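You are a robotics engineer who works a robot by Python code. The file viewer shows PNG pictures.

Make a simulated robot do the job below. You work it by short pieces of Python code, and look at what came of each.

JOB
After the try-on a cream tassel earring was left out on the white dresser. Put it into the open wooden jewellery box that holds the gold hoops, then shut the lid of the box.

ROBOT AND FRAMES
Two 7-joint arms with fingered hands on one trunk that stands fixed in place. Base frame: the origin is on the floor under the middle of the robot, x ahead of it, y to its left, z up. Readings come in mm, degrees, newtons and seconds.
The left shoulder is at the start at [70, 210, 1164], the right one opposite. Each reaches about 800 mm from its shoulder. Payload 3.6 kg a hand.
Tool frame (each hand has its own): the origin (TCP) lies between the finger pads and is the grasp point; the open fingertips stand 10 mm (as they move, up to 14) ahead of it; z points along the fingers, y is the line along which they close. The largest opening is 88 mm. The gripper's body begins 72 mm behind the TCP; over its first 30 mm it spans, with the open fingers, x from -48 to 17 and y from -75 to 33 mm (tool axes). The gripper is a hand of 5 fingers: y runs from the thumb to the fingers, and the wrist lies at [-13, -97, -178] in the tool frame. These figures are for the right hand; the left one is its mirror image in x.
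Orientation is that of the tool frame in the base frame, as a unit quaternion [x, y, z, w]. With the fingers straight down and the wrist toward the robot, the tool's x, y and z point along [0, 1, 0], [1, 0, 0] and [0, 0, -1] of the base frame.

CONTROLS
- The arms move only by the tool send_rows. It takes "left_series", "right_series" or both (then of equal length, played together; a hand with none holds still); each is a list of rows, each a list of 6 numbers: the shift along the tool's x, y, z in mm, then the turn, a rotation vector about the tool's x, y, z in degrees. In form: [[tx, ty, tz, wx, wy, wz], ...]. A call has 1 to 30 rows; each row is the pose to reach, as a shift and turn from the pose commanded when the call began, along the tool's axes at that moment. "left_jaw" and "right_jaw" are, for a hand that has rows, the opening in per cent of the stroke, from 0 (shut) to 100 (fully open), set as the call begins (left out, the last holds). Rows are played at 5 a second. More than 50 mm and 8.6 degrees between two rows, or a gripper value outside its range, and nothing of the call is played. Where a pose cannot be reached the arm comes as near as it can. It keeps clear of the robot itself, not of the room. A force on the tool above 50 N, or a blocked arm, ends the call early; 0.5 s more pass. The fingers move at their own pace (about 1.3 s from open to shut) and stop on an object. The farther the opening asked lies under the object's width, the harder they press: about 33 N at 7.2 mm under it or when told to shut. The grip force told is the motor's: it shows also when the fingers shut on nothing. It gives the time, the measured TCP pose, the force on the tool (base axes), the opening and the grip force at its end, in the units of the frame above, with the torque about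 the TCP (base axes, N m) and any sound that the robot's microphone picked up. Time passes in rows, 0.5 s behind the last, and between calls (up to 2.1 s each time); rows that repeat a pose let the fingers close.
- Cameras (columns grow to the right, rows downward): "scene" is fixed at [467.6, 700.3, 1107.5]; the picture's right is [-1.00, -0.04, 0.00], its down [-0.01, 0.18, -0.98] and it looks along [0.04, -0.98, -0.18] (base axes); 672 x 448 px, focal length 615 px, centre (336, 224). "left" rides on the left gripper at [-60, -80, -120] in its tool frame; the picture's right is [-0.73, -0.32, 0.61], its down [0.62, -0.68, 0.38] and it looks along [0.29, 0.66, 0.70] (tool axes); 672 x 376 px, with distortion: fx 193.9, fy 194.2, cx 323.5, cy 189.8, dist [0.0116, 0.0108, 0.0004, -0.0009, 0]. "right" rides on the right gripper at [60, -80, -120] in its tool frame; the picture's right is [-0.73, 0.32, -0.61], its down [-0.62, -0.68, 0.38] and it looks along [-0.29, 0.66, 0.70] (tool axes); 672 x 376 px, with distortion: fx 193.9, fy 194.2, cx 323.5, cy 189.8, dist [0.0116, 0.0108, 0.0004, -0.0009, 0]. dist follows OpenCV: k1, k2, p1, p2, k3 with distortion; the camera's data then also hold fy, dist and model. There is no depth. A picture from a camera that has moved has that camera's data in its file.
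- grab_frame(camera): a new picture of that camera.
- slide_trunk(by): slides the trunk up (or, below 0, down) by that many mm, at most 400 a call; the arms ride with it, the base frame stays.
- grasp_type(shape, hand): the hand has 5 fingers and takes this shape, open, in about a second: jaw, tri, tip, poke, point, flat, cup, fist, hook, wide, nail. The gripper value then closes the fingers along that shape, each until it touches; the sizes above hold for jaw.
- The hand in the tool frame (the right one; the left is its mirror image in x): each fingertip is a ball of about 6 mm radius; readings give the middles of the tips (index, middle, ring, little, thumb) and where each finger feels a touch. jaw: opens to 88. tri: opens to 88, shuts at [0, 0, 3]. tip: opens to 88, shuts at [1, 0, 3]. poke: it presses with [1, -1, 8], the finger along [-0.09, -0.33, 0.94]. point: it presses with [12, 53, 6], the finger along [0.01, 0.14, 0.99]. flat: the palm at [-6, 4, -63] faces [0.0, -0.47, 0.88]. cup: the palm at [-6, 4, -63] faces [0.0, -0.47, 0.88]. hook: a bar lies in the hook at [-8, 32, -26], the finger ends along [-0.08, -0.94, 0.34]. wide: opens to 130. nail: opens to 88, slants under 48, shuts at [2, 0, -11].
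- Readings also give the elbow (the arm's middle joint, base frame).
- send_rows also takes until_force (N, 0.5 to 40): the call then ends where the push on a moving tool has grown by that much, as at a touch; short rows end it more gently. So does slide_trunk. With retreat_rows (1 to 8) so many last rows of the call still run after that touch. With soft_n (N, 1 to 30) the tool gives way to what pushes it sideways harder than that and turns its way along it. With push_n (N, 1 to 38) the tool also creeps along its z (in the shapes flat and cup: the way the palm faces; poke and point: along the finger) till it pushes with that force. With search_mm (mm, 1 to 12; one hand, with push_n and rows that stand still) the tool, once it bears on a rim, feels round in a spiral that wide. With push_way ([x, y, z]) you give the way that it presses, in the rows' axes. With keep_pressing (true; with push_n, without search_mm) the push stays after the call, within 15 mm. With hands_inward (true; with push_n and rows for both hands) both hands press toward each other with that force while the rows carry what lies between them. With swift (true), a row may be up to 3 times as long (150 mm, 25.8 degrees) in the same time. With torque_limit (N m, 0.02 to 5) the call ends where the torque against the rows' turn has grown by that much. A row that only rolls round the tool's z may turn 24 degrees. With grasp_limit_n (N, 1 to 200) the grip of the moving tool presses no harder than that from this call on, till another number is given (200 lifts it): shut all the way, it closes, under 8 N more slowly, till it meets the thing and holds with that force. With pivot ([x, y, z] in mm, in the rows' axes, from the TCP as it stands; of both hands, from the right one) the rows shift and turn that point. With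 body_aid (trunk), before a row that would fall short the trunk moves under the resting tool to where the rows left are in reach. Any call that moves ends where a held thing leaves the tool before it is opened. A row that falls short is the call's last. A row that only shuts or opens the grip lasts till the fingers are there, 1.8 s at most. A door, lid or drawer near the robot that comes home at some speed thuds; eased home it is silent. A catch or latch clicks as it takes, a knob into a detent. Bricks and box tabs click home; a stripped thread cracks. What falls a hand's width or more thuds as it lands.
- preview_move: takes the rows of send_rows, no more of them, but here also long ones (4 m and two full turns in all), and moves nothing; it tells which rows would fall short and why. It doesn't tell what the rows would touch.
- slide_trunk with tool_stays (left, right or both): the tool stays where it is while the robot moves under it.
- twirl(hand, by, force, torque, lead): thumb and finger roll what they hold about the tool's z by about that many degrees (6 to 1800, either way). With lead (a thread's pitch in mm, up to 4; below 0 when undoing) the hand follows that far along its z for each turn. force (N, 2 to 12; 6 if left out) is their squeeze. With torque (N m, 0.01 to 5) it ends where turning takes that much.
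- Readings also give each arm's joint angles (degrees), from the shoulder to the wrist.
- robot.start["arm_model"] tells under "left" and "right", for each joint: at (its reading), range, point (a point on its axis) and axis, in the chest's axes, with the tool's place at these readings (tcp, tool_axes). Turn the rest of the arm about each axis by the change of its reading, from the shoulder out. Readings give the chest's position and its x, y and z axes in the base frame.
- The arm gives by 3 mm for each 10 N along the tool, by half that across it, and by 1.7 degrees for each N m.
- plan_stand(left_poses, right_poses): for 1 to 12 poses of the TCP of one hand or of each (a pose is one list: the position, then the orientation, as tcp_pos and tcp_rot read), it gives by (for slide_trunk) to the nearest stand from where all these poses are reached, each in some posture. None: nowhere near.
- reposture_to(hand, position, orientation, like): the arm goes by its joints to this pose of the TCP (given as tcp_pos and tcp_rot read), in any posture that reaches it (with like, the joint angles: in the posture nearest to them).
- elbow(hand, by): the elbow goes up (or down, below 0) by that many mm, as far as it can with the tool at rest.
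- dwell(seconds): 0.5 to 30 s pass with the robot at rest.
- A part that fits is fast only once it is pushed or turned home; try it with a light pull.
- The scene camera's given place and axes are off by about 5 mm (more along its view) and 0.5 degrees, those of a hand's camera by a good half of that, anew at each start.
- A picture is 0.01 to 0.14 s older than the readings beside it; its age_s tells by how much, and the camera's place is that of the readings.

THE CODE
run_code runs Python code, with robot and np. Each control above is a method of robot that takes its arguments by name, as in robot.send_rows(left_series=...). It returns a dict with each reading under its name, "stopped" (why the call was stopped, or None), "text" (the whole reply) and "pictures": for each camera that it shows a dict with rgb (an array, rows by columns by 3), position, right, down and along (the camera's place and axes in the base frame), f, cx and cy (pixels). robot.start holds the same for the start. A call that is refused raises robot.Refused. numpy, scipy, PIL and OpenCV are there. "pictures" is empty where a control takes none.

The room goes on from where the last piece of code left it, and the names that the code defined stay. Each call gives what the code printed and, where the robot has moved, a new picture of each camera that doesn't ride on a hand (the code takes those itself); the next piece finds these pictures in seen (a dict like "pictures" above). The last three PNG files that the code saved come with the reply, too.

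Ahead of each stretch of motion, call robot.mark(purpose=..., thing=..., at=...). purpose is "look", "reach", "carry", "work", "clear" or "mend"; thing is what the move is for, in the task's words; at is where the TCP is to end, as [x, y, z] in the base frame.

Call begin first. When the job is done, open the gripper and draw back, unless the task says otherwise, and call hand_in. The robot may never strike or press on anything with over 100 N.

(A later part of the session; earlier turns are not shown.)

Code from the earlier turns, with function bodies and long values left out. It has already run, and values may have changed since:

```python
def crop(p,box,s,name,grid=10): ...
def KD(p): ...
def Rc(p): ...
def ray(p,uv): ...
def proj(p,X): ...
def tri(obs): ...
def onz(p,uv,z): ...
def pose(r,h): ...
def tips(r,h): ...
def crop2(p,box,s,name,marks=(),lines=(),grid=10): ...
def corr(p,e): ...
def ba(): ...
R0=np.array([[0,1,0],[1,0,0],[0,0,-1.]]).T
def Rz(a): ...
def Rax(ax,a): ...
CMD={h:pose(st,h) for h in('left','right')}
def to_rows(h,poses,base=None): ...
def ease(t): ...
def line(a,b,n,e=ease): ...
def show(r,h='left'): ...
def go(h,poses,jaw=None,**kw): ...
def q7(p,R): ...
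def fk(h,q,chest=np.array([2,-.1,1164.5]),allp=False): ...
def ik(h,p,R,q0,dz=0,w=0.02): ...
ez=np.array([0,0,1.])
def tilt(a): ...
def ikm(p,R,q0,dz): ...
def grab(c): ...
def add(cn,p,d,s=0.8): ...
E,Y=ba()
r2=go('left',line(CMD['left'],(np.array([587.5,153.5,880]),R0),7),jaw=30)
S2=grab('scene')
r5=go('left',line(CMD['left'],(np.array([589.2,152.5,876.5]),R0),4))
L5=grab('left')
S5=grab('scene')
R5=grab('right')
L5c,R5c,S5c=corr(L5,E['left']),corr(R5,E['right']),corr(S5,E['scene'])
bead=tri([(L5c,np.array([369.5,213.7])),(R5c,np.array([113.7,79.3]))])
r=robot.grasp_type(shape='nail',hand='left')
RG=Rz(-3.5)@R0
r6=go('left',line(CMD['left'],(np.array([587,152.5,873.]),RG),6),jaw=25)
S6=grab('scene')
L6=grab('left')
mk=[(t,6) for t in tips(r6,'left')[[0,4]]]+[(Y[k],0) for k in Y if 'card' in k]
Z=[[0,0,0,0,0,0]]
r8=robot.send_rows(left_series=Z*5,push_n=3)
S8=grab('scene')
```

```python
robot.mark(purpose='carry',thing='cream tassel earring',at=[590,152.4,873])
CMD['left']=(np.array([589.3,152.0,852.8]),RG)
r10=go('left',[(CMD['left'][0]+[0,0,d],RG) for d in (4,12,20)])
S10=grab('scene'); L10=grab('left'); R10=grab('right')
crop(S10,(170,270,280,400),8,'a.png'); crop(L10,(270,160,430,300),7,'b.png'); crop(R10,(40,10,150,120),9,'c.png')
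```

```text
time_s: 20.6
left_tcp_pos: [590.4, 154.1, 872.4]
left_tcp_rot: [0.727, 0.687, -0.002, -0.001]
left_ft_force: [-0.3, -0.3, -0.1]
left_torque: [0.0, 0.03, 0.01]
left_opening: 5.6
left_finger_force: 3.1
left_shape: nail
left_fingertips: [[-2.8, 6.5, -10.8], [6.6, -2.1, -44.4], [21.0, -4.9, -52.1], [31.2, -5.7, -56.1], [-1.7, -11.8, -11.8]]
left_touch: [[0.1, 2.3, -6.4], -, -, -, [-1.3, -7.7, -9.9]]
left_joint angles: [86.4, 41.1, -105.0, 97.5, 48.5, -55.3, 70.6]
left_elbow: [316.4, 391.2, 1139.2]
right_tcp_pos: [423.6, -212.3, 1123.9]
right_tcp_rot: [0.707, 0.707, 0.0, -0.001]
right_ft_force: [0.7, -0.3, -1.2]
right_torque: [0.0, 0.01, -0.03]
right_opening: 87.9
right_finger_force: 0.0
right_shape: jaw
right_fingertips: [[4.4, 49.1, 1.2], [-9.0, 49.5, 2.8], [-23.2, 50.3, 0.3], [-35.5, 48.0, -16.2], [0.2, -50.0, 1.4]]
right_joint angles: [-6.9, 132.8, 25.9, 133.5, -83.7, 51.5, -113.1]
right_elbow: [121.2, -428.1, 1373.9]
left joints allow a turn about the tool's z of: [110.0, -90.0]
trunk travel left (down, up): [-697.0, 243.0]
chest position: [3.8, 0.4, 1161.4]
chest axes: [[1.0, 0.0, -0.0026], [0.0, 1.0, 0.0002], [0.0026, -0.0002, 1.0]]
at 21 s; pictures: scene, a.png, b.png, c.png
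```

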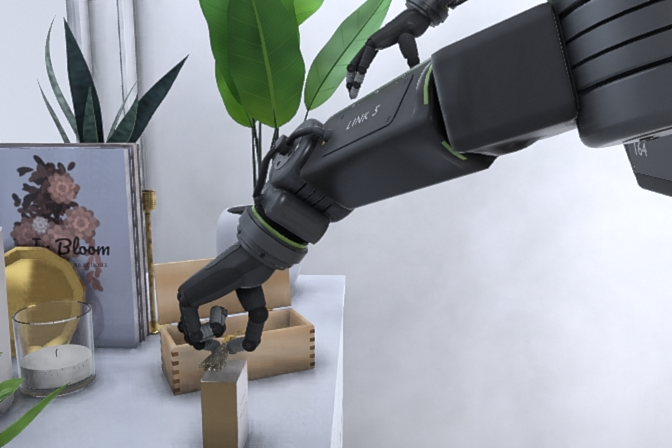

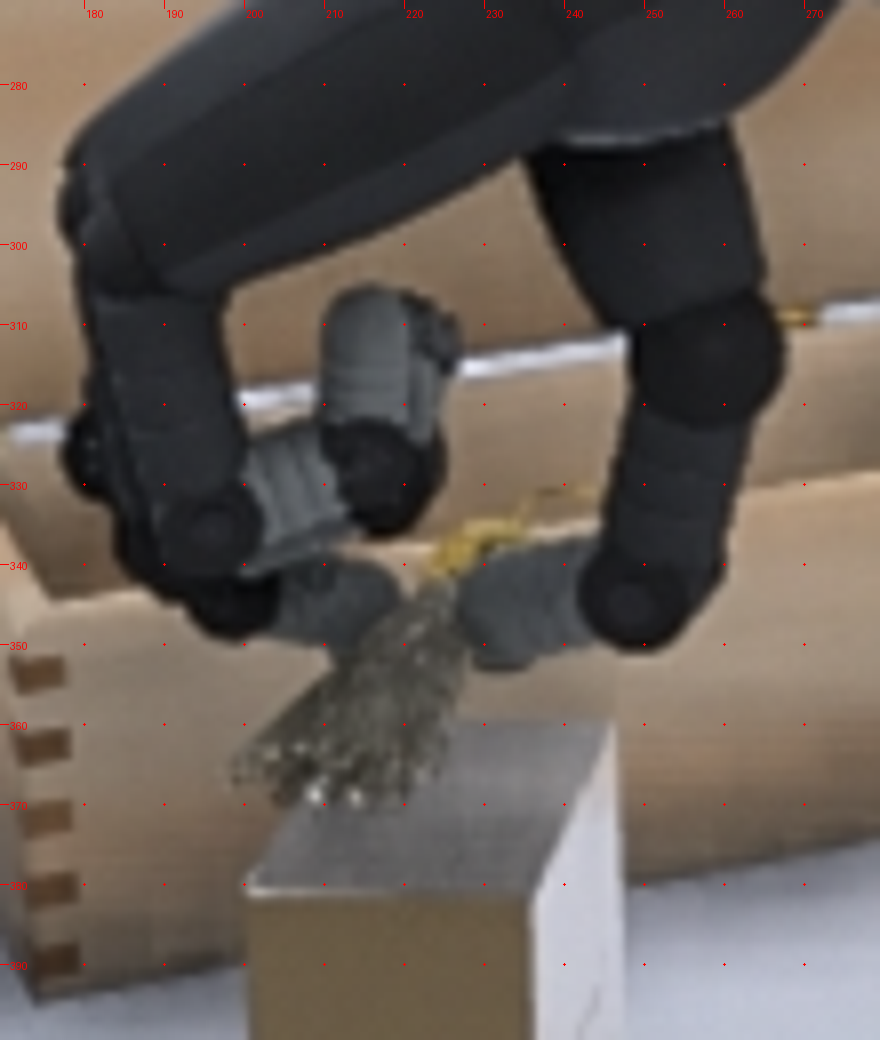

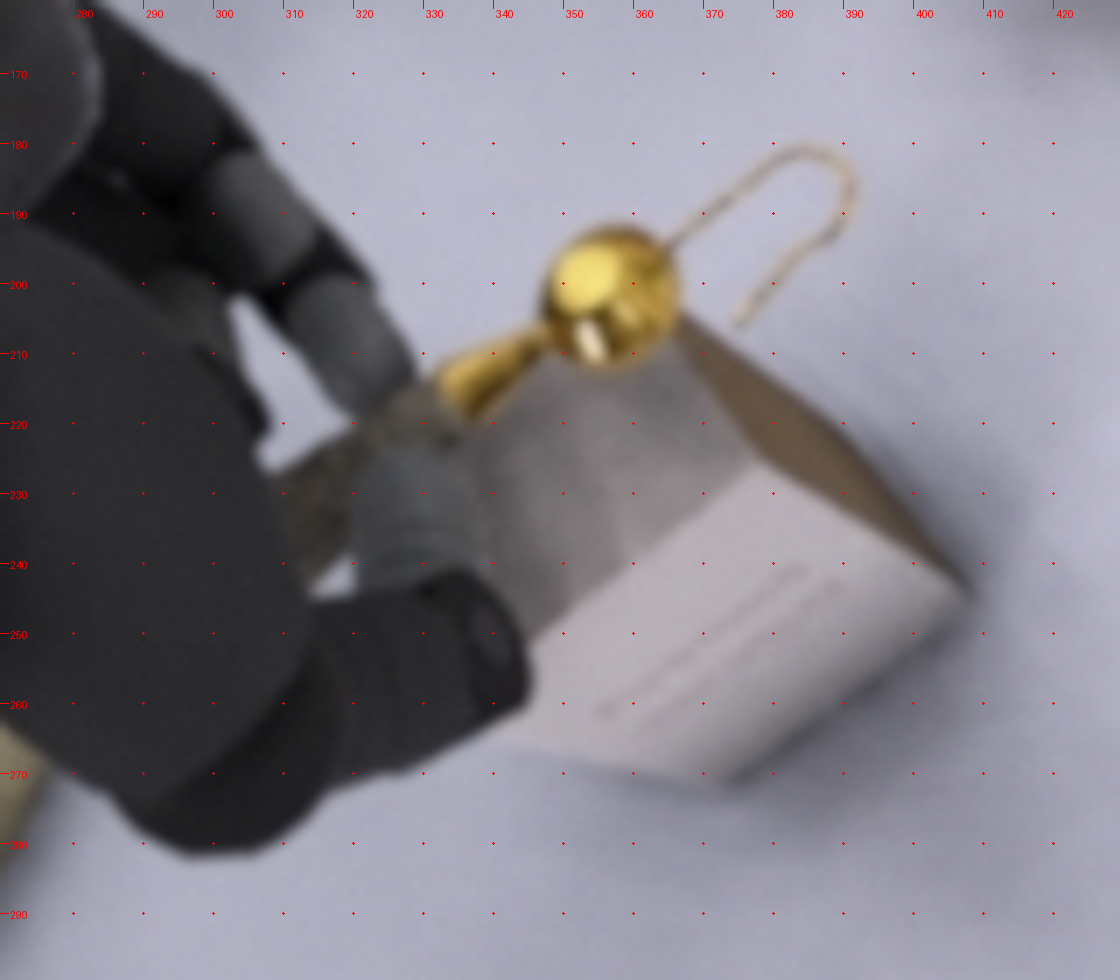

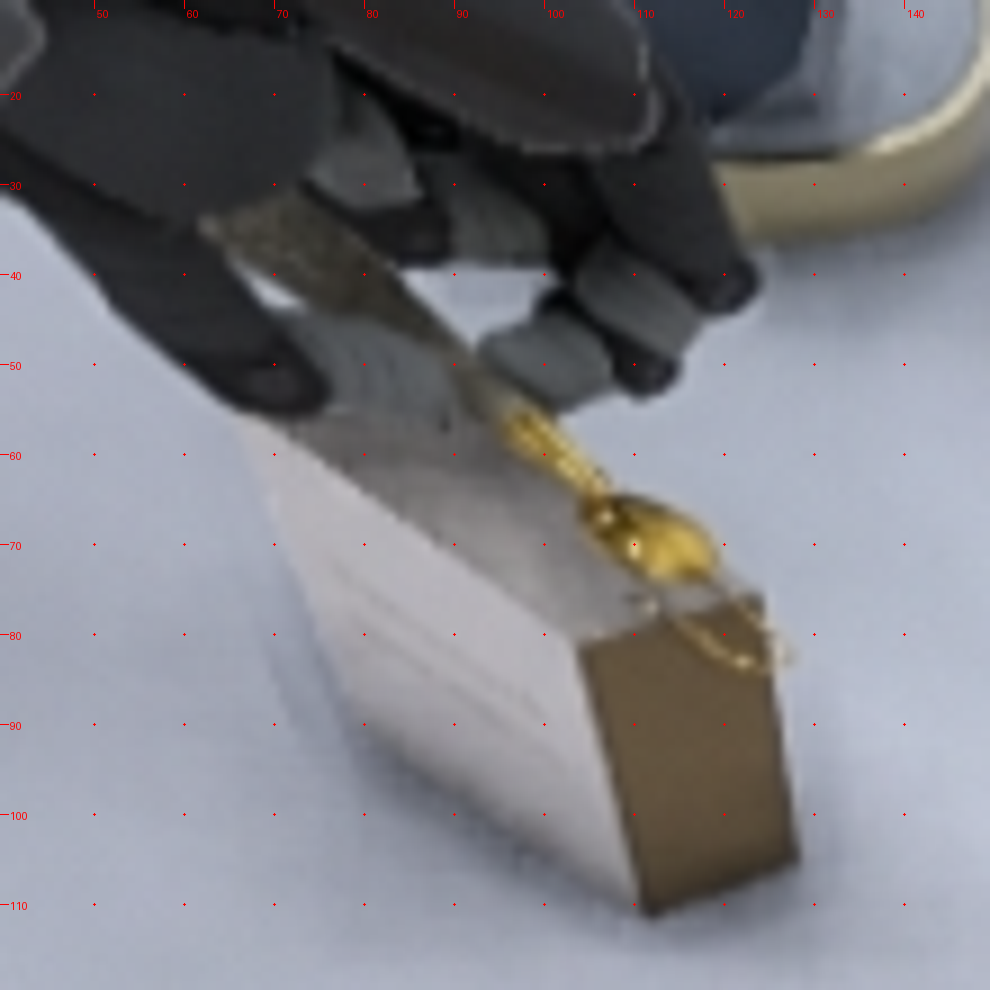

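```python
def totool(pic,r,uv,xt):
    p,R=pose(r,'left'); o,d=ray(corr(pic,E['scene']),uv); o=R.T@(o-p); d=R.T@d; s=(xt-o[0])/d[0]; return o+d*s
def model(pic,r,d): return {k:(totool(pic,r,uv,xt),rad) for k,(uv,xt,rad) in d.items()}
Mc=model(S10,r10,{'t_tip':((233,345),-2,6.5),'t_ip':((252,343),-2,7.5),'t_mcp':((258,314),-2,9),'t_base':((250,288),-2,13),'i_tip':((212,345),-3,6.5),'i_dip':((198.5,343.5),-6,6),'i_pip':((183.5,326),-9,6),'i_mcp':((185,292),-12,8),
  'm_pip':((190,336),6,6.5),'m_dip':((213,330),7,6.5),'m_mcp':((184,296),4,7),'l_pip':((196,335.5),31,6),'l_dip':((218,329.5),31,6.5),'l_mcp':((189,300),36,8)})
Mo=model(S8,r8,{'t_tip':((240,364.5),-1,6.5),'t_ip':((260,362),-1,7.5),'t_mcp':((261,332),-1,9),'t_base':((252,308),-2,13),'i_tip':((204.5,363.5),-2,6.5),'i_dip':((191,360),-5,6),'i_pip':((178,342),-9,6),'i_mcp':((186,313),-12,8),
  'm_pip':((188.5,356),6,6.5),'m_dip':((212,354),7,6.5),'m_mcp':((186,317),4,7),'l_pip':((194.5,356.5),31,6),'l_dip':((216.5,354),31,6.5),'l_mcp':((190,321),36,8)})
for k in Mc: print(k,Mc[k][0],Mo[k][0])
links=[('t_tip','t_ip'),('t_ip','t_mcp'),('t_mcp','t_base'),('i_tip','i_dip'),('i_dip','i_pip'),('i_pip','i_mcp'),('m_dip','m_pip'),('m_pip','m_mcp'),('l_dip','l_pip'),('l_pip','l_mcp')]
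def spheres(M):
    C=[];Rr=[];N=[]
    for a,b in links:
        for t in np.linspace(0,1,7): C.append(M[a][0]*(1-t)+M[b][0]*t); Rr.append(M[a][1]*(1-t)+M[b][1]*t); N.append(a)
    return np.array(C),np.array(Rr),np.array(N)
bc=np.mean([Y[k] for k in('in_front_far','in_front_near','in_back_far','in_back_near')],0)
u=sum(Y[a+'_far']-Y[a+'_near'] for a in('in_front','in_back','rim_front','rim_back')); u[2]=0; u/=np.linalg.norm(u); v=np.array([-u[1],u[0],0])
B=np.array([u,v,ez]).T; yaw=np.degrees(np.arctan2(u[1],u[0]))-90; RB=Rz(yaw)@R0
print(bc,yaw)
for k in Y:
    if not('card' in k or k in('bead','cap','hooktop','tassel_end')): print(k,B.T@(Y[k]-bc))
print('card',[B.T@(Y[k]-bc) for k in Y if 'card_top' in k])
# earring in the tool frame
p10,Rt10=pose(r10,'left')
for nm,obs in {'bead':[(corr(L10,E['left']),np.array([357,202.])),(corr(R10,E['right']),np.array([113,70.]))],'hook':[(corr(L10,E['left']),np.array([388.5,182.])),(corr(R10,E['right']),np.array([126,83.]))]}.items():
    x_,e=tri(obs); print(nm,Rt10.T@(x_-p10),e)
print('end',totool(S10,r10,(211.5,366.5),41))
```

```text
t_tip [ -2.  -13.2 -12.4] [ -1.  -19.3 -12.8]
t_ip [ -2.  -31.3 -15.1] [ -1.  -38.3 -16.2]
t_mcp [ -2.  -37.4 -43.5] [ -1.  -39.6 -45.7]
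t_base [ -2.  -30.3 -68. ] [ -2.  -31.4 -68.2]
i_tip [ -3.    7.  -11.1] [ -2.   15.1 -11.7]
i_dip [ -6.   20.9 -10.8] [ -5.   29.  -13.3]
i_pip [ -9.   35.8 -26.4] [ -9.   42.5 -29.1]
i_mcp [-12.   34.1 -58.9] [-12.   34.6 -57.3]
m_pip [  6.   24.7 -22.6] [  6.   27.5 -22. ]
m_dip [  7.    2.6 -29.7] [  7.    4.8 -25.4]
m_mcp [  4.   29.6 -60.1] [  4.   29.1 -59.1]
l_pip [ 31.   10.7 -33.2] [ 31.   13.3 -32.7]
l_dip [ 31.   -9.2 -39.6] [ 31.   -6.6 -36. ]
l_mcp [ 36.  14. -67.] [ 36.   14.5 -67.3]
[608.1 -22.4 838.9] -61.64566372211824
bot_front_far [ 86.1  35.1 -57.5]
bot_front_near [-87.2  36.  -55. ]
floor_back_far [ 79.4 -29.2 -47. ]
hinge_far [ 49.6 -38.1   2. ]
hinge_near [-50.1 -38.3   2. ]
in_back_far [ 80.  -29.9  -0. ]
in_back_near [-80.6 -29.5  -0.3]
in_front_far [80.8 30.  -0.3]
in_front_near [-80.2  29.4   0.6]
lid_top_far_in [ 87.1 -52.1  74.2]
lid_top_far_out [ 86.4 -59.2  74.7]
lid_top_near_in [-87.  -51.9  74.6]
rim_back_far [ 85.8 -35.6  -0. ]
rim_back_near [-87.2 -36.1   0.7]
rim_front_far [86.8 35.3 -1. ]
rim_front_near [-87.1  36.    0.3]
card [array([ 90.1, 175.2,  19.5]), array([ 67.5, 132.2,  20. ]), array([ 61.2, 190.7,  20. ]), array([ 38.4, 147.5,  20.4])]
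bead [-30.1  -3.   -6.7] [[0.4, 0.5], [0.9, -1.2]]
hook [-55.7  -7.7  -9.4] [[0.5, 0.6], [1.2, -1.5]]
end [41.  -5.4 -9.5]
at 21 s; pictures: none, as the robot has not moved
```

```python
def dbox(P,c,h,Rb=np.eye(3)):
    q=np.abs((P-c)@Rb)-h; return np.linalg.norm(np.maximum(q,0),axis=1)+np.minimum(q.max(1),0)
HB=np.array([0,-38.2,2.])
def lidbox(th):
    a=np.radians(th); d=np.array([0,np.cos(a),np.sin(a)]); n=np.array([0,-np.sin(a),np.cos(a)])
    return HB+d*37.8+n*3.3,np.array([87,36,3.5]),np.array([[1,0,0],d,n]).T
walls=[(np.array([0,s*32.85,-28.]),np.array([87,3.15,28])) for s in(1,-1)]+[(np.array([s*83.7,0,-28.]),np.array([3.3,36,28])) for s in(1,-1)]
def wall_d(P): return np.min([dbox(P,*w) for w in walls],0)
RBb=B.T@RB
def Rbox(roll,yw=0,pitch=0): return Rz(yw)@Rax([0,1,0],pitch)@Rax([1,0,0],-roll)@RBb
Sc_,Rc_,Nn=spheres(Mc); So_,Ro_,_=spheres(Mo)
ear=np.array([[-55.7,-7.7,-9.4],[-30,-3,-6.7],[0,-3.5,-8.5],[41,-5.4,-9.5]])
def clear(t,R,fr=0.8,th=100.8):
    out=[]
    for f in(0,fr):
        P=t+(Sc_*(1-f)+So_*f)@R.T; out.append(np.minimum(wall_d(P),dbox(P,*lidbox(th)))-Rc_)
    return np.min(out,0)
for roll in(0,10,20,25,30,35,40,45,50):
    R=Rbox(roll); best=None
    for v0 in np.arange(-20,20,1.):
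        z=40
        while z>-50 and clear(np.array([0,v0,z-1.]),R).min()>2.5: z-=1
        e=np.array([0,v0,z])+ear[2]@R.T
        if abs(e[1])<13 and (best is None or e[2]<best[2][2]): best=(v0,z,e)
    print(roll,best)
```

```text
0 (np.float64(8.0), -4, array([-0. , 11.5,  4.5]))
10 (np.float64(0.0), 1, array([-0. ,  4.9,  8.8]))
20 (np.float64(5.0), 6, array([-0. , 11.2, 12.8]))
25 (np.float64(5.0), 9, array([-0. , 11.8, 15.2]))
30 (np.float64(-18.0), 11, array([ -0. , -10.7,  16.6]))
35 (np.float64(-20.0), 12, array([ -0. , -12.3,  17. ]))
40 (np.float64(-20.0), 15, array([ -0. , -11.9,  19.3]))
45 (np.float64(-20.0), 18, array([ -0. , -11.5,  21.5]))
50 (np.float64(-20.0), 22, array([ -0. , -11.2,  24.8]))
at 21 s; pictures: none, as the robot has not moved
```

```python
def W(t,R): return (bc+B@np.array(t,float),B@R)
def Binv(pp): return B.T@(pp[0]-bc),B.T@pp[1]
Rr=Rbox(5)
for z in(0,-1,-2,-3): 
    c=clear(np.array([7,4.5,z]),Rr,0.7); print(z,c.min(),Nn[c.argmin()],np.array([7,4.5,z])+ear@Rr.T)
goal=W([7,6,14],Rr)
n=14; path=line(CMD['left'],goal,n)
path=[(p+ez*16*np.sin(np.pi*ease((i+1)/n))**1.0,R) for i,(p,R) in enumerate(path)]
for pp in path: t,R=Binv(pp); print(t,round(clear(t,R,0).min(),1))
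pv=robot.preview_move(left_series=to_rows('left',path+[W([7,4.5,-1],Rr)])); print(pv['text'])
```

```text
0 4.131054427172861 i_dip [[-48.7  13.    8.7]
 [-23.    8.1   6.4]
 [  7.    8.7   8.2]
 [ 48.   10.7   9. ]]
-1 3.770056301891498 t_tip [[-48.7  13.    7.7]
 [-23.    8.1   5.4]
 [  7.    8.7   7.2]
 [ 48.   10.7   8. ]]
-2 2.770056301891498 t_tip [[-48.7  13.    6.7]
 [-23.    8.1   4.4]
 [  7.    8.7   6.2]
 [ 48.   10.7   7. ]]
-3 1.7700563018914979 t_tip [[-48.7  13.    5.7]
 [-23.    8.1   3.4]
 [  7.    8.7   5.2]
 [ 48.   10.7   6. ]]
[ 65.4 160.1  34.4] 108.7
[ 63.  153.8  35.6] 103.3
[ 59.3 144.   37.4] 95.4
[ 54.5 131.4  39.3] 85.7
[ 49.  116.8  40.8] 74.5
[ 42.9 100.9  41.2] 63.1
[36.6 84.2 40. ] 52.5
[30.3 67.6 37. ] 44.0
[24.3 51.6 32.5] 38.0
[18.8 37.  27.3] 32.3
[14.  24.5 22.2] 27.0
[10.3 14.7 17.9] 20.8
[ 7.9  8.3 15. ] 14.4
[ 7.  6. 14.] 12.2
every row is in reach
left fingertips at the last pose, as now bent (base frame): [[613.0, -21.0, 847.0], [616.0, -5.0, 881.0], [626.0, 4.0, 888.0], [635.0, 10.0, 892.0], [605.0, -3.0, 848.0]]
at 21 s; pictures: scene
```

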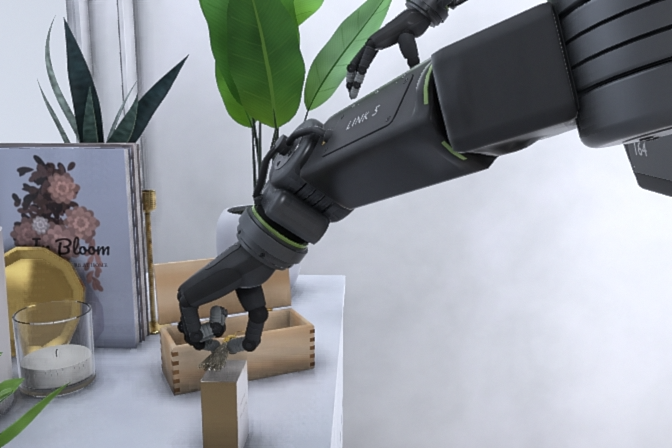

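```python
robot.mark(purpose='carry',thing='cream tassel earring',at=[round(float(x),1) for x in W([7,4.5,-1],Rr)[0]])
r11=go('left',path)
S11=grab('scene'); L11=grab('left'); R11=grab('right')
def boxlines():
    o=[[bc+B@np.array([a*l,b*w,0]) for a,b in((1,1),(1,-1),(-1,-1),(-1,1),(1,1))] for l,w in((87,36),(80.4,29.7))]
    return [np.concatenate([np.linspace(q[i],q[i+1],12) for i in range(4)]) for q in o]
print(Binv(pose(r11,'left'))[0])
mk=[(t,6) for t in tips(r11,'left')[[0,4]]]
crop2(corr(S11,E['scene']),(140,240,330,405),6,'a.png',mk,boxlines())
crop2(corr(L11,E['left']),(250,90,560,330),4,'b.png',mk,boxlines(),grid=20)
crop2(corr(R11,E['right']),(145,75,275,200),8,'c.png',mk,boxlines())
```

```text
time_s: 23.9
left_tcp_pos: [611.5, -14.7, 850.9]
left_tcp_rot: [0.968, 0.246, 0.01, 0.041]
left_ft_force: [-0.4, 0.8, -0.1]
left_torque: [0.01, 0.0, 0.02]
left_opening: 4.9
left_finger_force: 2.7
left_shape: nail
left_fingertips: [[-3.5, 5.9, -11.2], [6.7, -2.3, -45.8], [21.0, -4.9, -52.1], [30.0, -6.3, -56.7], [-2.4, -12.7, -11.0]]
left_touch: [[-1.1, 1.4, -6.7], -, -, -, [-1.2, -7.6, -9.1]]
left_joint angles: [79.2, 19.3, -98.7, 67.3, 99.5, -34.4, -21.2]
left_elbow: [364.2, 288.3, 1099.3]
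right_tcp_pos: [423.4, -212.9, 1123.8]
right_tcp_rot: [0.707, 0.707, 0.0, -0.001]
right_ft_force: [0.2, 0.3, 0.3]
right_torque: [0.01, 0.01, -0.02]
right_opening: 87.9
right_finger_force: 0.1
right_shape: jaw
right_fingertips: [[4.4, 49.1, 1.2], [-9.0, 49.5, 2.8], [-23.2, 50.3, 0.3], [-35.5, 48.0, -16.2], [0.2, -50.0, 1.4]]
right_joint angles: [-6.8, 132.8, 26.0, 133.4, -83.5, 51.6, -113.3]
right_elbow: [121.8, -426.4, 1377.3]
left joints allow a turn about the tool's z of: [40.0, 0.0]
trunk travel left (down, up): [-697.0, 243.0]
chest position: [3.1, 0.2, 1161.0]
chest axes: [[1.0, 0.0, -0.0027], [0.0, 1.0, 0.0007], [0.0027, -0.0007, 1.0]]
[ 6.6  5.2 12. ]
at 24 s; pictures: scene, a.png, b.png, c.png
```

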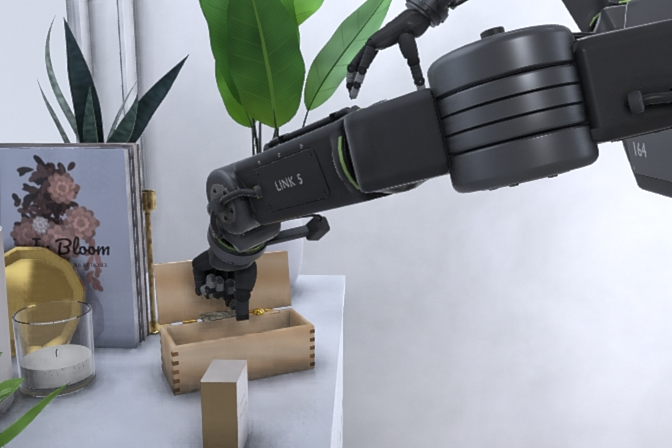

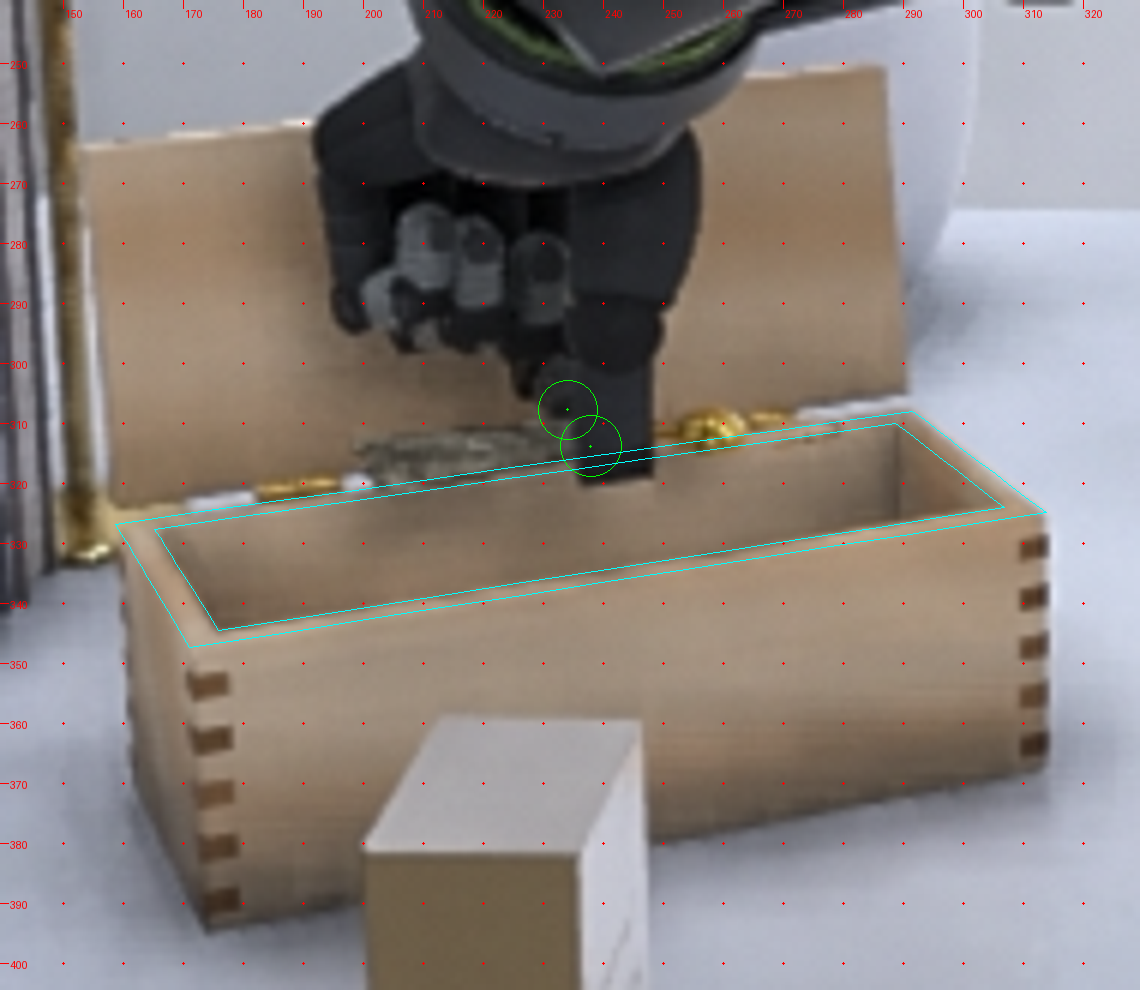

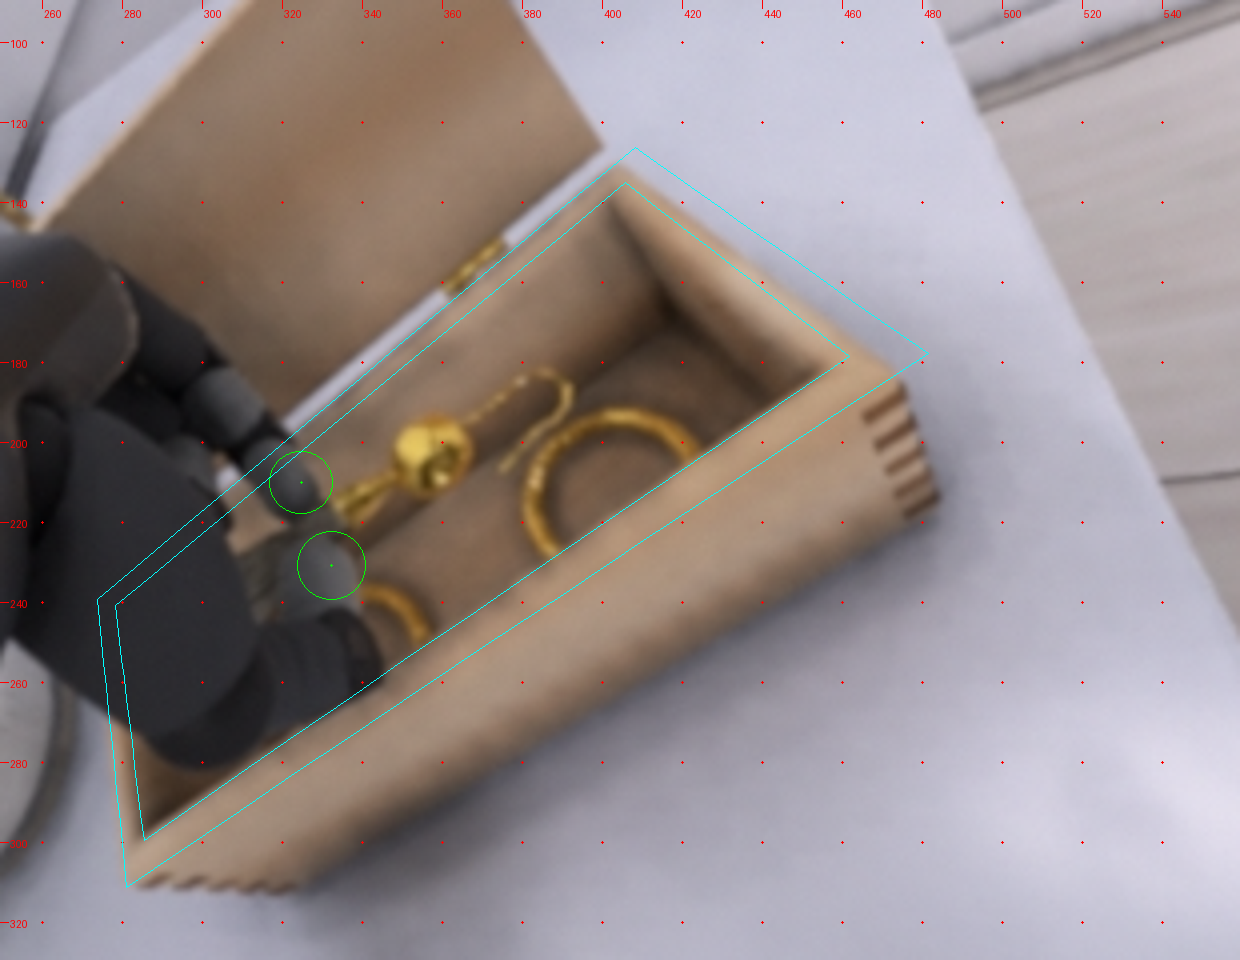

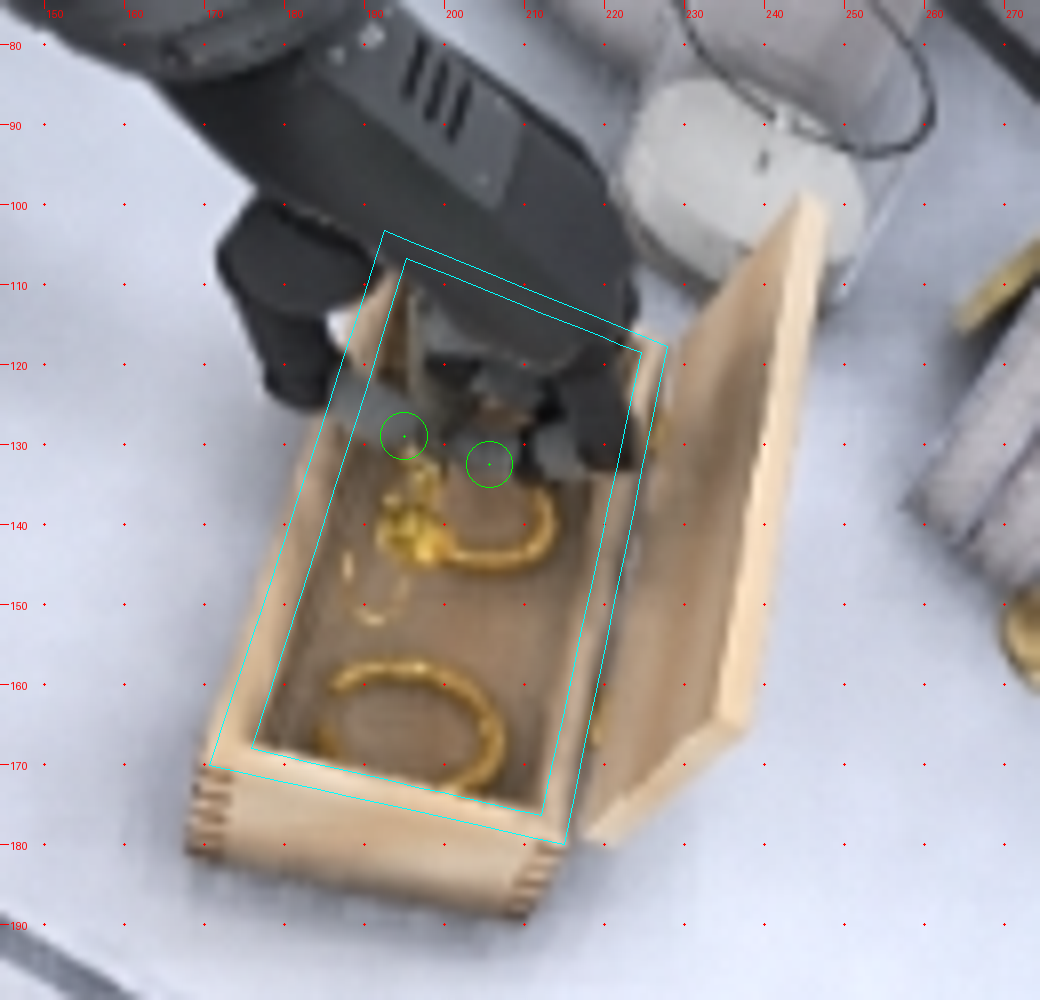

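```python
r12=go('left',line(CMD['left'],W([8.5,5,-0.5],Rr),4),until_force=3)
print(Binv(pose(r12,'left'))[0])
if not r12['stopped']:
    robot.mark(purpose='clear',thing='cream tassel earring',at=[round(float(x),1) for x in CMD['left'][0]])
    r13=go('left',[CMD['left']]*2,jaw=19)
S13=grab('scene'); L13=grab('left'); R13=grab('right')
crop(S13,(140,240,330,405),6,'a.png')
crop(L13,(250,90,560,330),4,'b.png',grid=20)
crop(R13,(145,75,275,200),8,'c.png')
```

```text
time_s: 25.2
left_tcp_pos: [613.9, -13.1, 837.2]
left_tcp_rot: [0.968, 0.246, 0.01, 0.041]
left_ft_force: [0.5, -0.2, 0.2]
left_torque: [0.02, 0.0, -0.02]
left_opening: 4.9
left_finger_force: 2.9
left_shape: nail
left_fingertips: [[-3.5, 5.9, -11.2], [6.1, -2.1, -44.9], [21.2, -5.4, -51.1], [30.0, -6.3, -56.7], [-2.4, -12.7, -11.0]]
left_touch: [[-0.7, 2.0, -7.2], -, -, -, [-1.3, -8.4, -8.8]]
left_joint angles: [77.3, 18.6, -98.1, 65.2, 99.7, -33.9, -23.3]
left_elbow: [362.8, 282.2, 1093.2]
right_tcp_pos: [423.5, -212.9, 1123.8]
right_tcp_rot: [0.707, 0.707, 0.0, -0.001]
right_ft_force: [0.0, -0.3, -0.1]
right_torque: [0.01, 0.02, 0.02]
right_opening: 87.9
right_finger_force: 0.1
right_shape: jaw
right_fingertips: [[4.4, 49.1, 1.2], [-9.0, 49.5, 2.8], [-23.2, 50.3, 0.3], [-35.5, 48.0, -16.2], [0.2, -50.0, 1.4]]
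right_joint angles: [-6.8, 132.8, 26.0, 133.4, -83.5, 51.6, -113.3]
right_elbow: [121.8, -426.4, 1377.3]
left joints allow a turn about the tool's z of: [40.0, 0.0]
trunk travel left (down, up): [-697.0, 243.0]
chest position: [3.1, 0.2, 1161.0]
chest axes: [[1.0, 0.0, -0.0028], [0.0, 1.0, 0.0007], [0.0028, -0.0007, 1.0]]
[ 9.5  5.5 -1.7]
time_s: 26.7
left_tcp_pos: [613.9, -12.8, 837.1]
left_tcp_rot: [0.968, 0.246, 0.01, 0.041]
left_ft_force: [-0.2, -0.3, 0.3]
left_mean force: [-0.16, -0.03, -0.3]
left_torque: [-0.01, 0.01, -0.03]
left_opening: 16.8
left_finger_force: 0.1
left_shape: nail
left_fingertips: [[-1.8, 13.7, -9.9], [7.4, -4.2, -40.2], [20.4, -5.9, -45.8], [29.7, -7.9, -53.1], [-1.7, -15.9, -12.0]]
left_joint angles: [77.3, 18.6, -98.1, 65.2, 99.7, -33.9, -23.3]
left_elbow: [362.8, 282.2, 1093.2]
right_tcp_pos: [423.4, -212.8, 1123.8]
right_tcp_rot: [0.707, 0.707, 0.0, -0.001]
right_ft_force: [0.6, 0.4, 0.3]
right_mean force: [0.02, 0.08, -0.08]
right_torque: [0.0, 0.0, 0.0]
right_opening: 87.9
right_finger_force: 0.1
right_shape: jaw
right_fingertips: [[4.4, 49.1, 1.2], [-9.0, 49.5, 2.8], [-23.2, 50.3, 0.3], [-35.5, 48.0, -16.2], [0.2, -50.0, 1.4]]
right_joint angles: [-6.8, 132.8, 26.0, 133.4, -83.5, 51.6, -113.3]
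right_elbow: [121.8, -426.4, 1377.3]
left joints allow a turn about the tool's z of: [40.0, 0.0]
trunk travel left (down, up): [-697.0, 243.0]
chest position: [3.1, 0.2, 1161.0]
chest axes: [[1.0, 0.0, -0.0027], [0.0, 1.0, 0.0007], [0.0027, -0.0007, 1.0]]
at 27 s; pictures: scene, a.png, b.png, c.png
```

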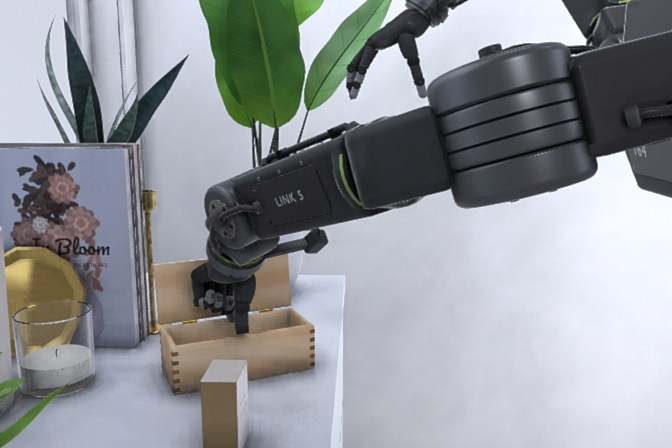

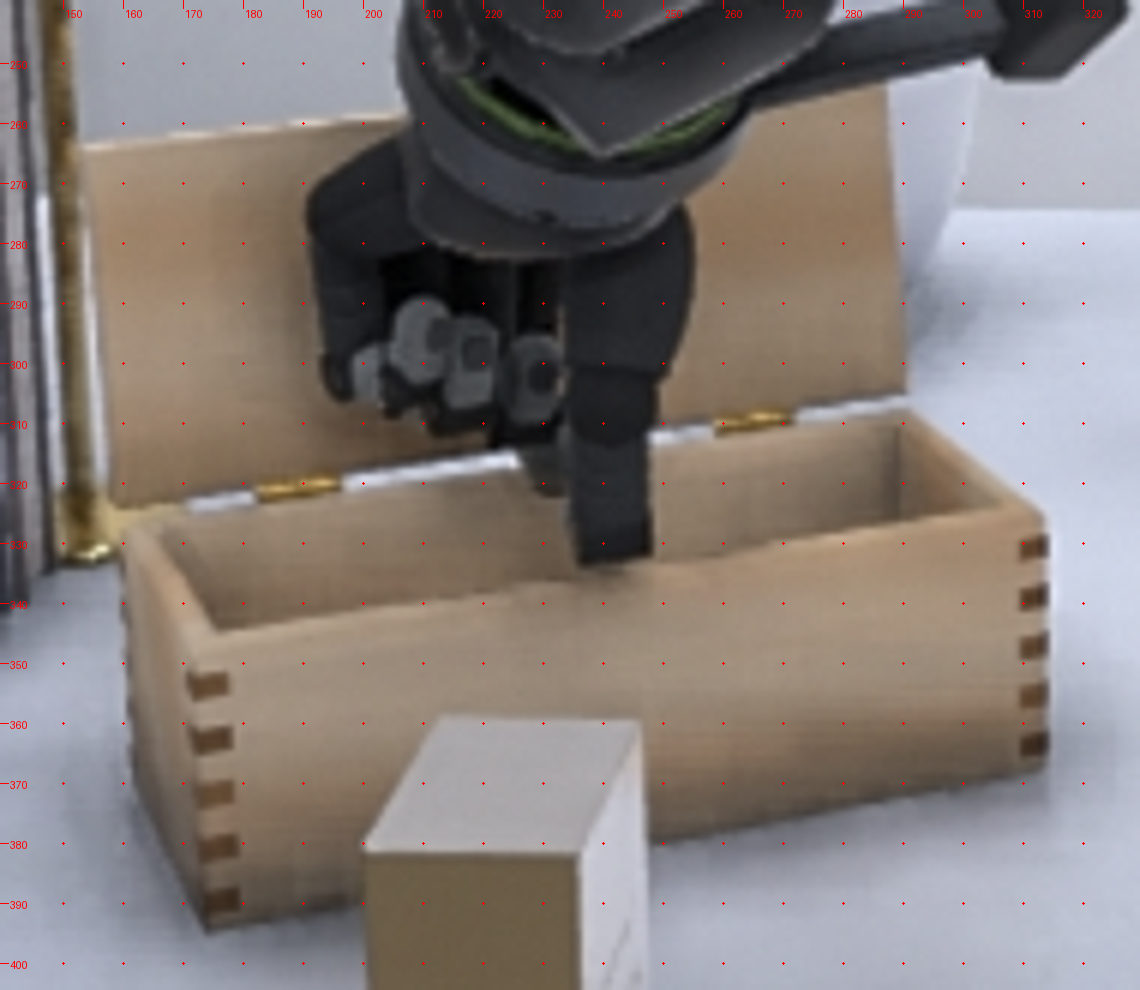

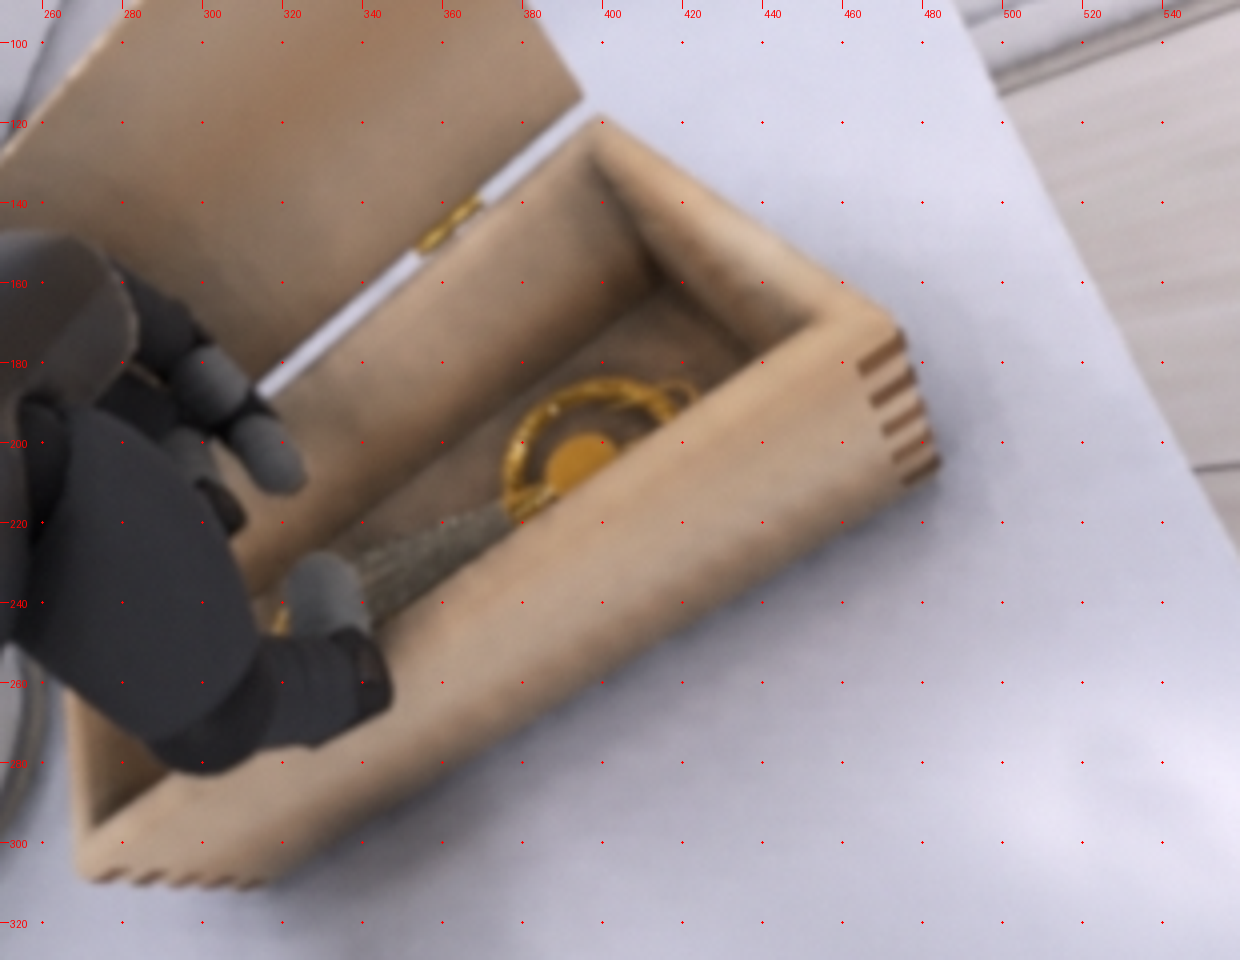

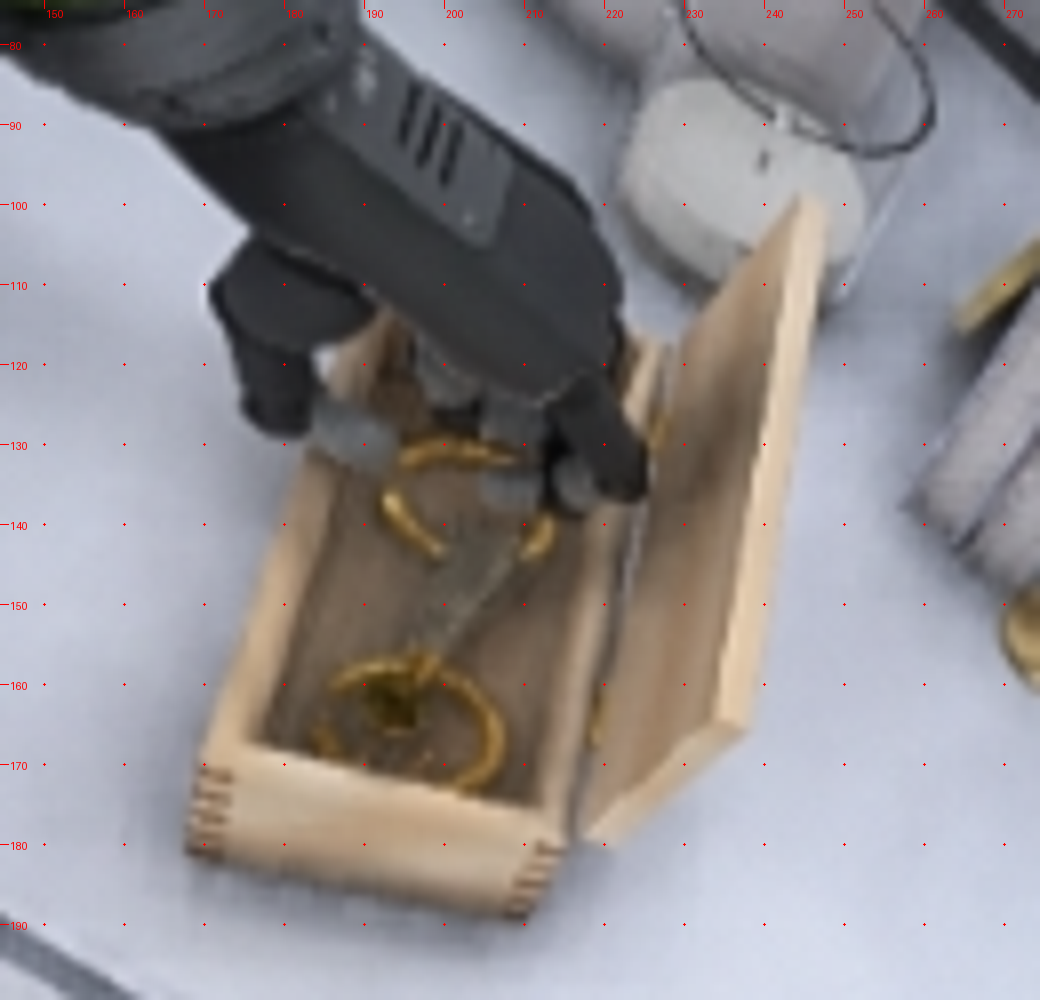

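```python
Mt=model(S2,r2,{'t_tip':((244,352),0,6.3),'t_ip':((251.5,335),0,7.5),'t_mcp':((258,305),0,9),'t_base':((251,277),-2,13),'i_tip':((204.5,351.5),0,6),'i_dip':((197,340),-3,6),'i_pip':((191,321),-7,6),'i_mcp':((188,284),-12,8),
  'm_pip':((191,329),6,6.5),'m_dip':((215,327),7,6.5),'m_mcp':((189,288),4,7),'l_pip':((198.5,326.5),31,6),'l_dip':((220,325.5),31,6.5),'l_mcp':((193,290),36,8)})
for k in Mt:
    if k[0] in 'ti': Mt[k]=(Mt[k][0]+[0,1.0,0],Mt[k][1])
    print(k,Mt[k])
St_,Rt_,Nt=spheres(Mt); isT=np.array([n[0]=='t' for n in Nt]); isI=np.array([n[0]=='i' for n in Nt]); isC=~isT&~isI
def lid_d(t,R,th): return dbox(t+St_@R.T,*lidbox(th))-Rt_
def cage(t,R,th0):
    d=lid_d(t,R,th0)
    if d.min()<0: return ('hit',Nt[d.argmin()],round(d.min(),1))
    lo=th0
    while lo>0 and lid_d(t,R,lo-.25).min()>0: lo-=.25
    hi=th0
    while hi<101 and lid_d(t,R,hi+.25).min()>0: hi+=.25
    return (lo,hi,'curl',round(min(lid_d(t,R,a)[isC].min() for a in(lo,hi)),1),'wall',round((wall_d(t+St_@R.T)-Rt_).min(),1))
U0=-15
def lidpose(th,roll,rt=62.5):
    R=Rbox(roll); a=np.radians(th); d=np.array([0,np.cos(a),np.sin(a)]); n=np.array([0,-np.sin(a),np.cos(a)])
    best=None
    for off in np.arange(-25,0,.25):
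        t=HB+d*rt+n*off-R@Mt['t_tip'][0]; t[0]=U0; dd=lid_d(t,R,th); s=min(dd[isT].min(),dd[isI].min())
        if best is None or s>best[0]: best=(s,t)
    return best[1],R,best[0]
for th in(100.8,95,90,80,70,60,50,40,30,25,20,15,12):
    roll=np.interp(th,[12,30,100.8],[42,38,0]); t,R,s=lidpose(th,roll)
    print(th,round(roll),t,'thumb',t+R@Mt['t_tip'][0],round(s,1),cage(t,R,th))
```

```text
t_tip (array([  0. , -19.5,   2.1]), 6.3)
t_ip (array([  0. , -26.8, -14.7]), 7.5)
t_mcp (array([  0. , -33.1, -43.8]), 9)
t_base (array([ -2. , -26.7, -69.6]), 13)
i_tip (array([ 0. , 17.4,  2.6]), 6)
i_dip (array([-3. , 24.9, -7.4]), 6)
i_pip (array([ -7. ,  31.1, -24.4]), 6)
i_mcp (array([-12. ,  34.1, -58.7]), 8)
m_pip (array([  6. ,  26.7, -21.5]), 6.5)
m_dip (array([  7. ,   4.3, -24.3]), 6.5)
m_mcp (array([  4. ,  27.8, -59.8]), 7)
l_pip (array([ 31. ,  13.1, -33.4]), 6)
l_dip (array([ 31. ,  -5.7, -34.8]), 6.5)
l_mcp (array([ 36. ,  15.6, -67.9]), 8)
100.8 0 [-15.  -54.7  68.3] thumb [-15.  -35.2  66.2] 8.5 (93.3, 101.05, 'curl', np.float64(12.6), 'wall', np.float64(59.9))
95 3 [-15.  -47.8  68.8] thumb [-15.  -28.5  65.6] 8.6 (87.25, 101.0, 'curl', np.float64(12.2), 'wall', np.float64(59.3))
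90 6 [-15.  -42.2  68.6] thumb [-15.  -22.9  64.5] 8.8 (82.25, 97.25, 'curl', np.float64(11.4), 'wall', np.float64(58.6))
80 11 [-15.  -31.1  66.8] thumb [-15.  -12.3  60.9] 8.8 (72.25, 87.75, 'curl', np.float64(9.5), 'wall', np.float64(57.0))
70 17 [-15.  -20.6  63.1] thumb [-15.   -2.5  55.5] 8.7 (62.25, 78.0, 'curl', np.float64(7.3), 'wall', np.float64(55.5))
60 22 [-15.  -11.3  57.9] thumb [-15.    6.   48.6] 8.5 (52.5, 68.5, 'curl', np.float64(5.0), 'wall', np.float64(47.8))
50 27 [-15.   -3.1  51.2] thumb [-15.   13.3  40.4] 8.2 (42.75, 58.5, 'curl', np.float64(2.8), 'wall', np.float64(37.3))
40 33 [-15.    3.7  43.4] thumb [-15.   19.   31.1] 7.8 (33.5, 48.5, 'curl', np.float64(0.8), 'wall', np.float64(26.6))
30 38 [-15.    9.   34.6] thumb [-15.   23.1  20.9] 7.0 (24.5, 35.5, 'curl', np.float64(0.1), 'wall', np.float64(15.6))
25 39 [-15.   10.6  29.7] thumb [-15.   24.4  15.7] 6.2 (20.25, 29.75, 'curl', np.float64(0.3), 'wall', np.float64(10.3))
20 40 [-15.   11.7  24.7] thumb [-15.   25.2  10.5] 5.1 (16.25, 25.25, 'curl', np.float64(0.1), 'wall', np.float64(5.1))
15 41 [-15.   12.5  19.4] thumb [-15.   25.7   4.9] 4.0 (11.75, 20.25, 'curl', np.float64(0.9), 'wall', np.float64(-0.2))
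12 42 [-15.   12.7  16.4] thumb [-15.   25.7   1.8] 3.3 (9.25, 16.5, 'curl', np.float64(2.5), 'wall', np.float64(-3.2))
at 27 s; pictures: none, as the robot has not moved
```

```python
keep=~isC; St_,Rt_,Nt,isT,isI=St_[keep],Rt_[keep],Nt[keep],isT[keep],isI[keep]
def cage(t,R):
    ths=np.arange(0,101.1,.25); dT=np.array([lid_d(t,R,a)[isT].min() for a in ths]); dI=np.array([lid_d(t,R,a)[isI].min() for a in ths])
    lo=ths[dT<0].max() if (dT<0).any() else 0; hi=ths[dI<0].min() if (dI<0).any() else 101
    return float(lo),float(hi),'wall',round(float((wall_d(t+St_@R.T)-Rt_).min()),1)
def thumbpose(vz,roll):
    R=Rbox(roll); t=np.array([0,vz[0],vz[1]])-R@Mt['t_tip'][0]; t[0]=U0; return t,R
arc=[]
for th,rt in((100.8,59),(90,59),(80,59),(70,59.5),(60,60),(50,61),(40,62),(30,63.5),(20,66)):
    roll=np.interp(th,[20,30,100.8],[40,38,0]); t,R,s=lidpose(th,roll,rt); arc.append((t,R)); print(th,round(roll),t,'thumb',t+R@Mt['t_tip'][0],cage(t,R))
ex=[thumbpose(vz,40) for vz in((32,9),(36.5,8),(39.5,6.8),(41.7,5),(43.2,2.7),(44.2,0))]
for t,R in ex: print(t,cage(t,R))
top=W([-5,-12,100],Rbox(2))
pv=robot.preview_move(left_series=to_rows('left',[top]+[W(*a) for a in arc+ex])); print(pv['text'])
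```

```text
100.8 0 [-15.  -54.   64.9] thumb [-15.  -34.5  62.8] (92.5, 101.0, 'wall', 56.5)
90 6 [-15.  -42.2  65.1] thumb [-15.  -22.9  61. ] (81.5, 98.0, 'wall', 55.1)
80 11 [-15.  -31.7  63.3] thumb [-15.  -12.9  57.5] (71.5, 88.5, 'wall', 53.6)
70 17 [-15.  -21.6  60.3] thumb [-15.   -3.5  52.7] (61.5, 78.75, 'wall', 52.5)
60 22 [-15.  -12.5  55.7] thumb [-15.    4.8  46.5] (51.75, 69.0, 'wall', 46.4)
50 27 [-15.   -4.1  50.1] thumb [-15.   12.3  39.2] (42.25, 59.0, 'wall', 36.6)
40 33 [-15.    3.3  43.1] thumb [-15.   18.6  30.7] (33.25, 48.75, 'wall', 26.4)
30 38 [-15.    9.7  35.3] thumb [-15.   23.8  21.6] (24.25, 38.5, 'wall', 16.1)
20 40 [-15.   14.9  26.1] thumb [-15.   28.4  11.9] (15.5, 26.75, 'wall', 5.7)
[-15.   18.4  23.2] (12.25, 22.0, 'wall', 2.7)
[-15.   22.9  22.2] (9.5, 19.25, 'wall', 1.7)
[-15.   25.9  21. ] (7.25, 17.0, 'wall', 1.3)
[-15.   28.1  19.2] (3.25, 14.5, 'wall', 1.3)
[-15.   29.6  16.9] (0.0, 12.0, 'wall', 1.4)
[-15.   30.6  14.2] (0.0, 9.0, 'wall', 1.9)
every row is in reach
left fingertips at the last pose, as now bent (base frame): [[581.0, -6.0, 869.0], [573.0, 27.0, 880.0], [583.0, 39.0, 884.0], [588.0, 48.0, 887.0], [569.0, 15.0, 851.0]]
at 27 s; pictures: scene
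```

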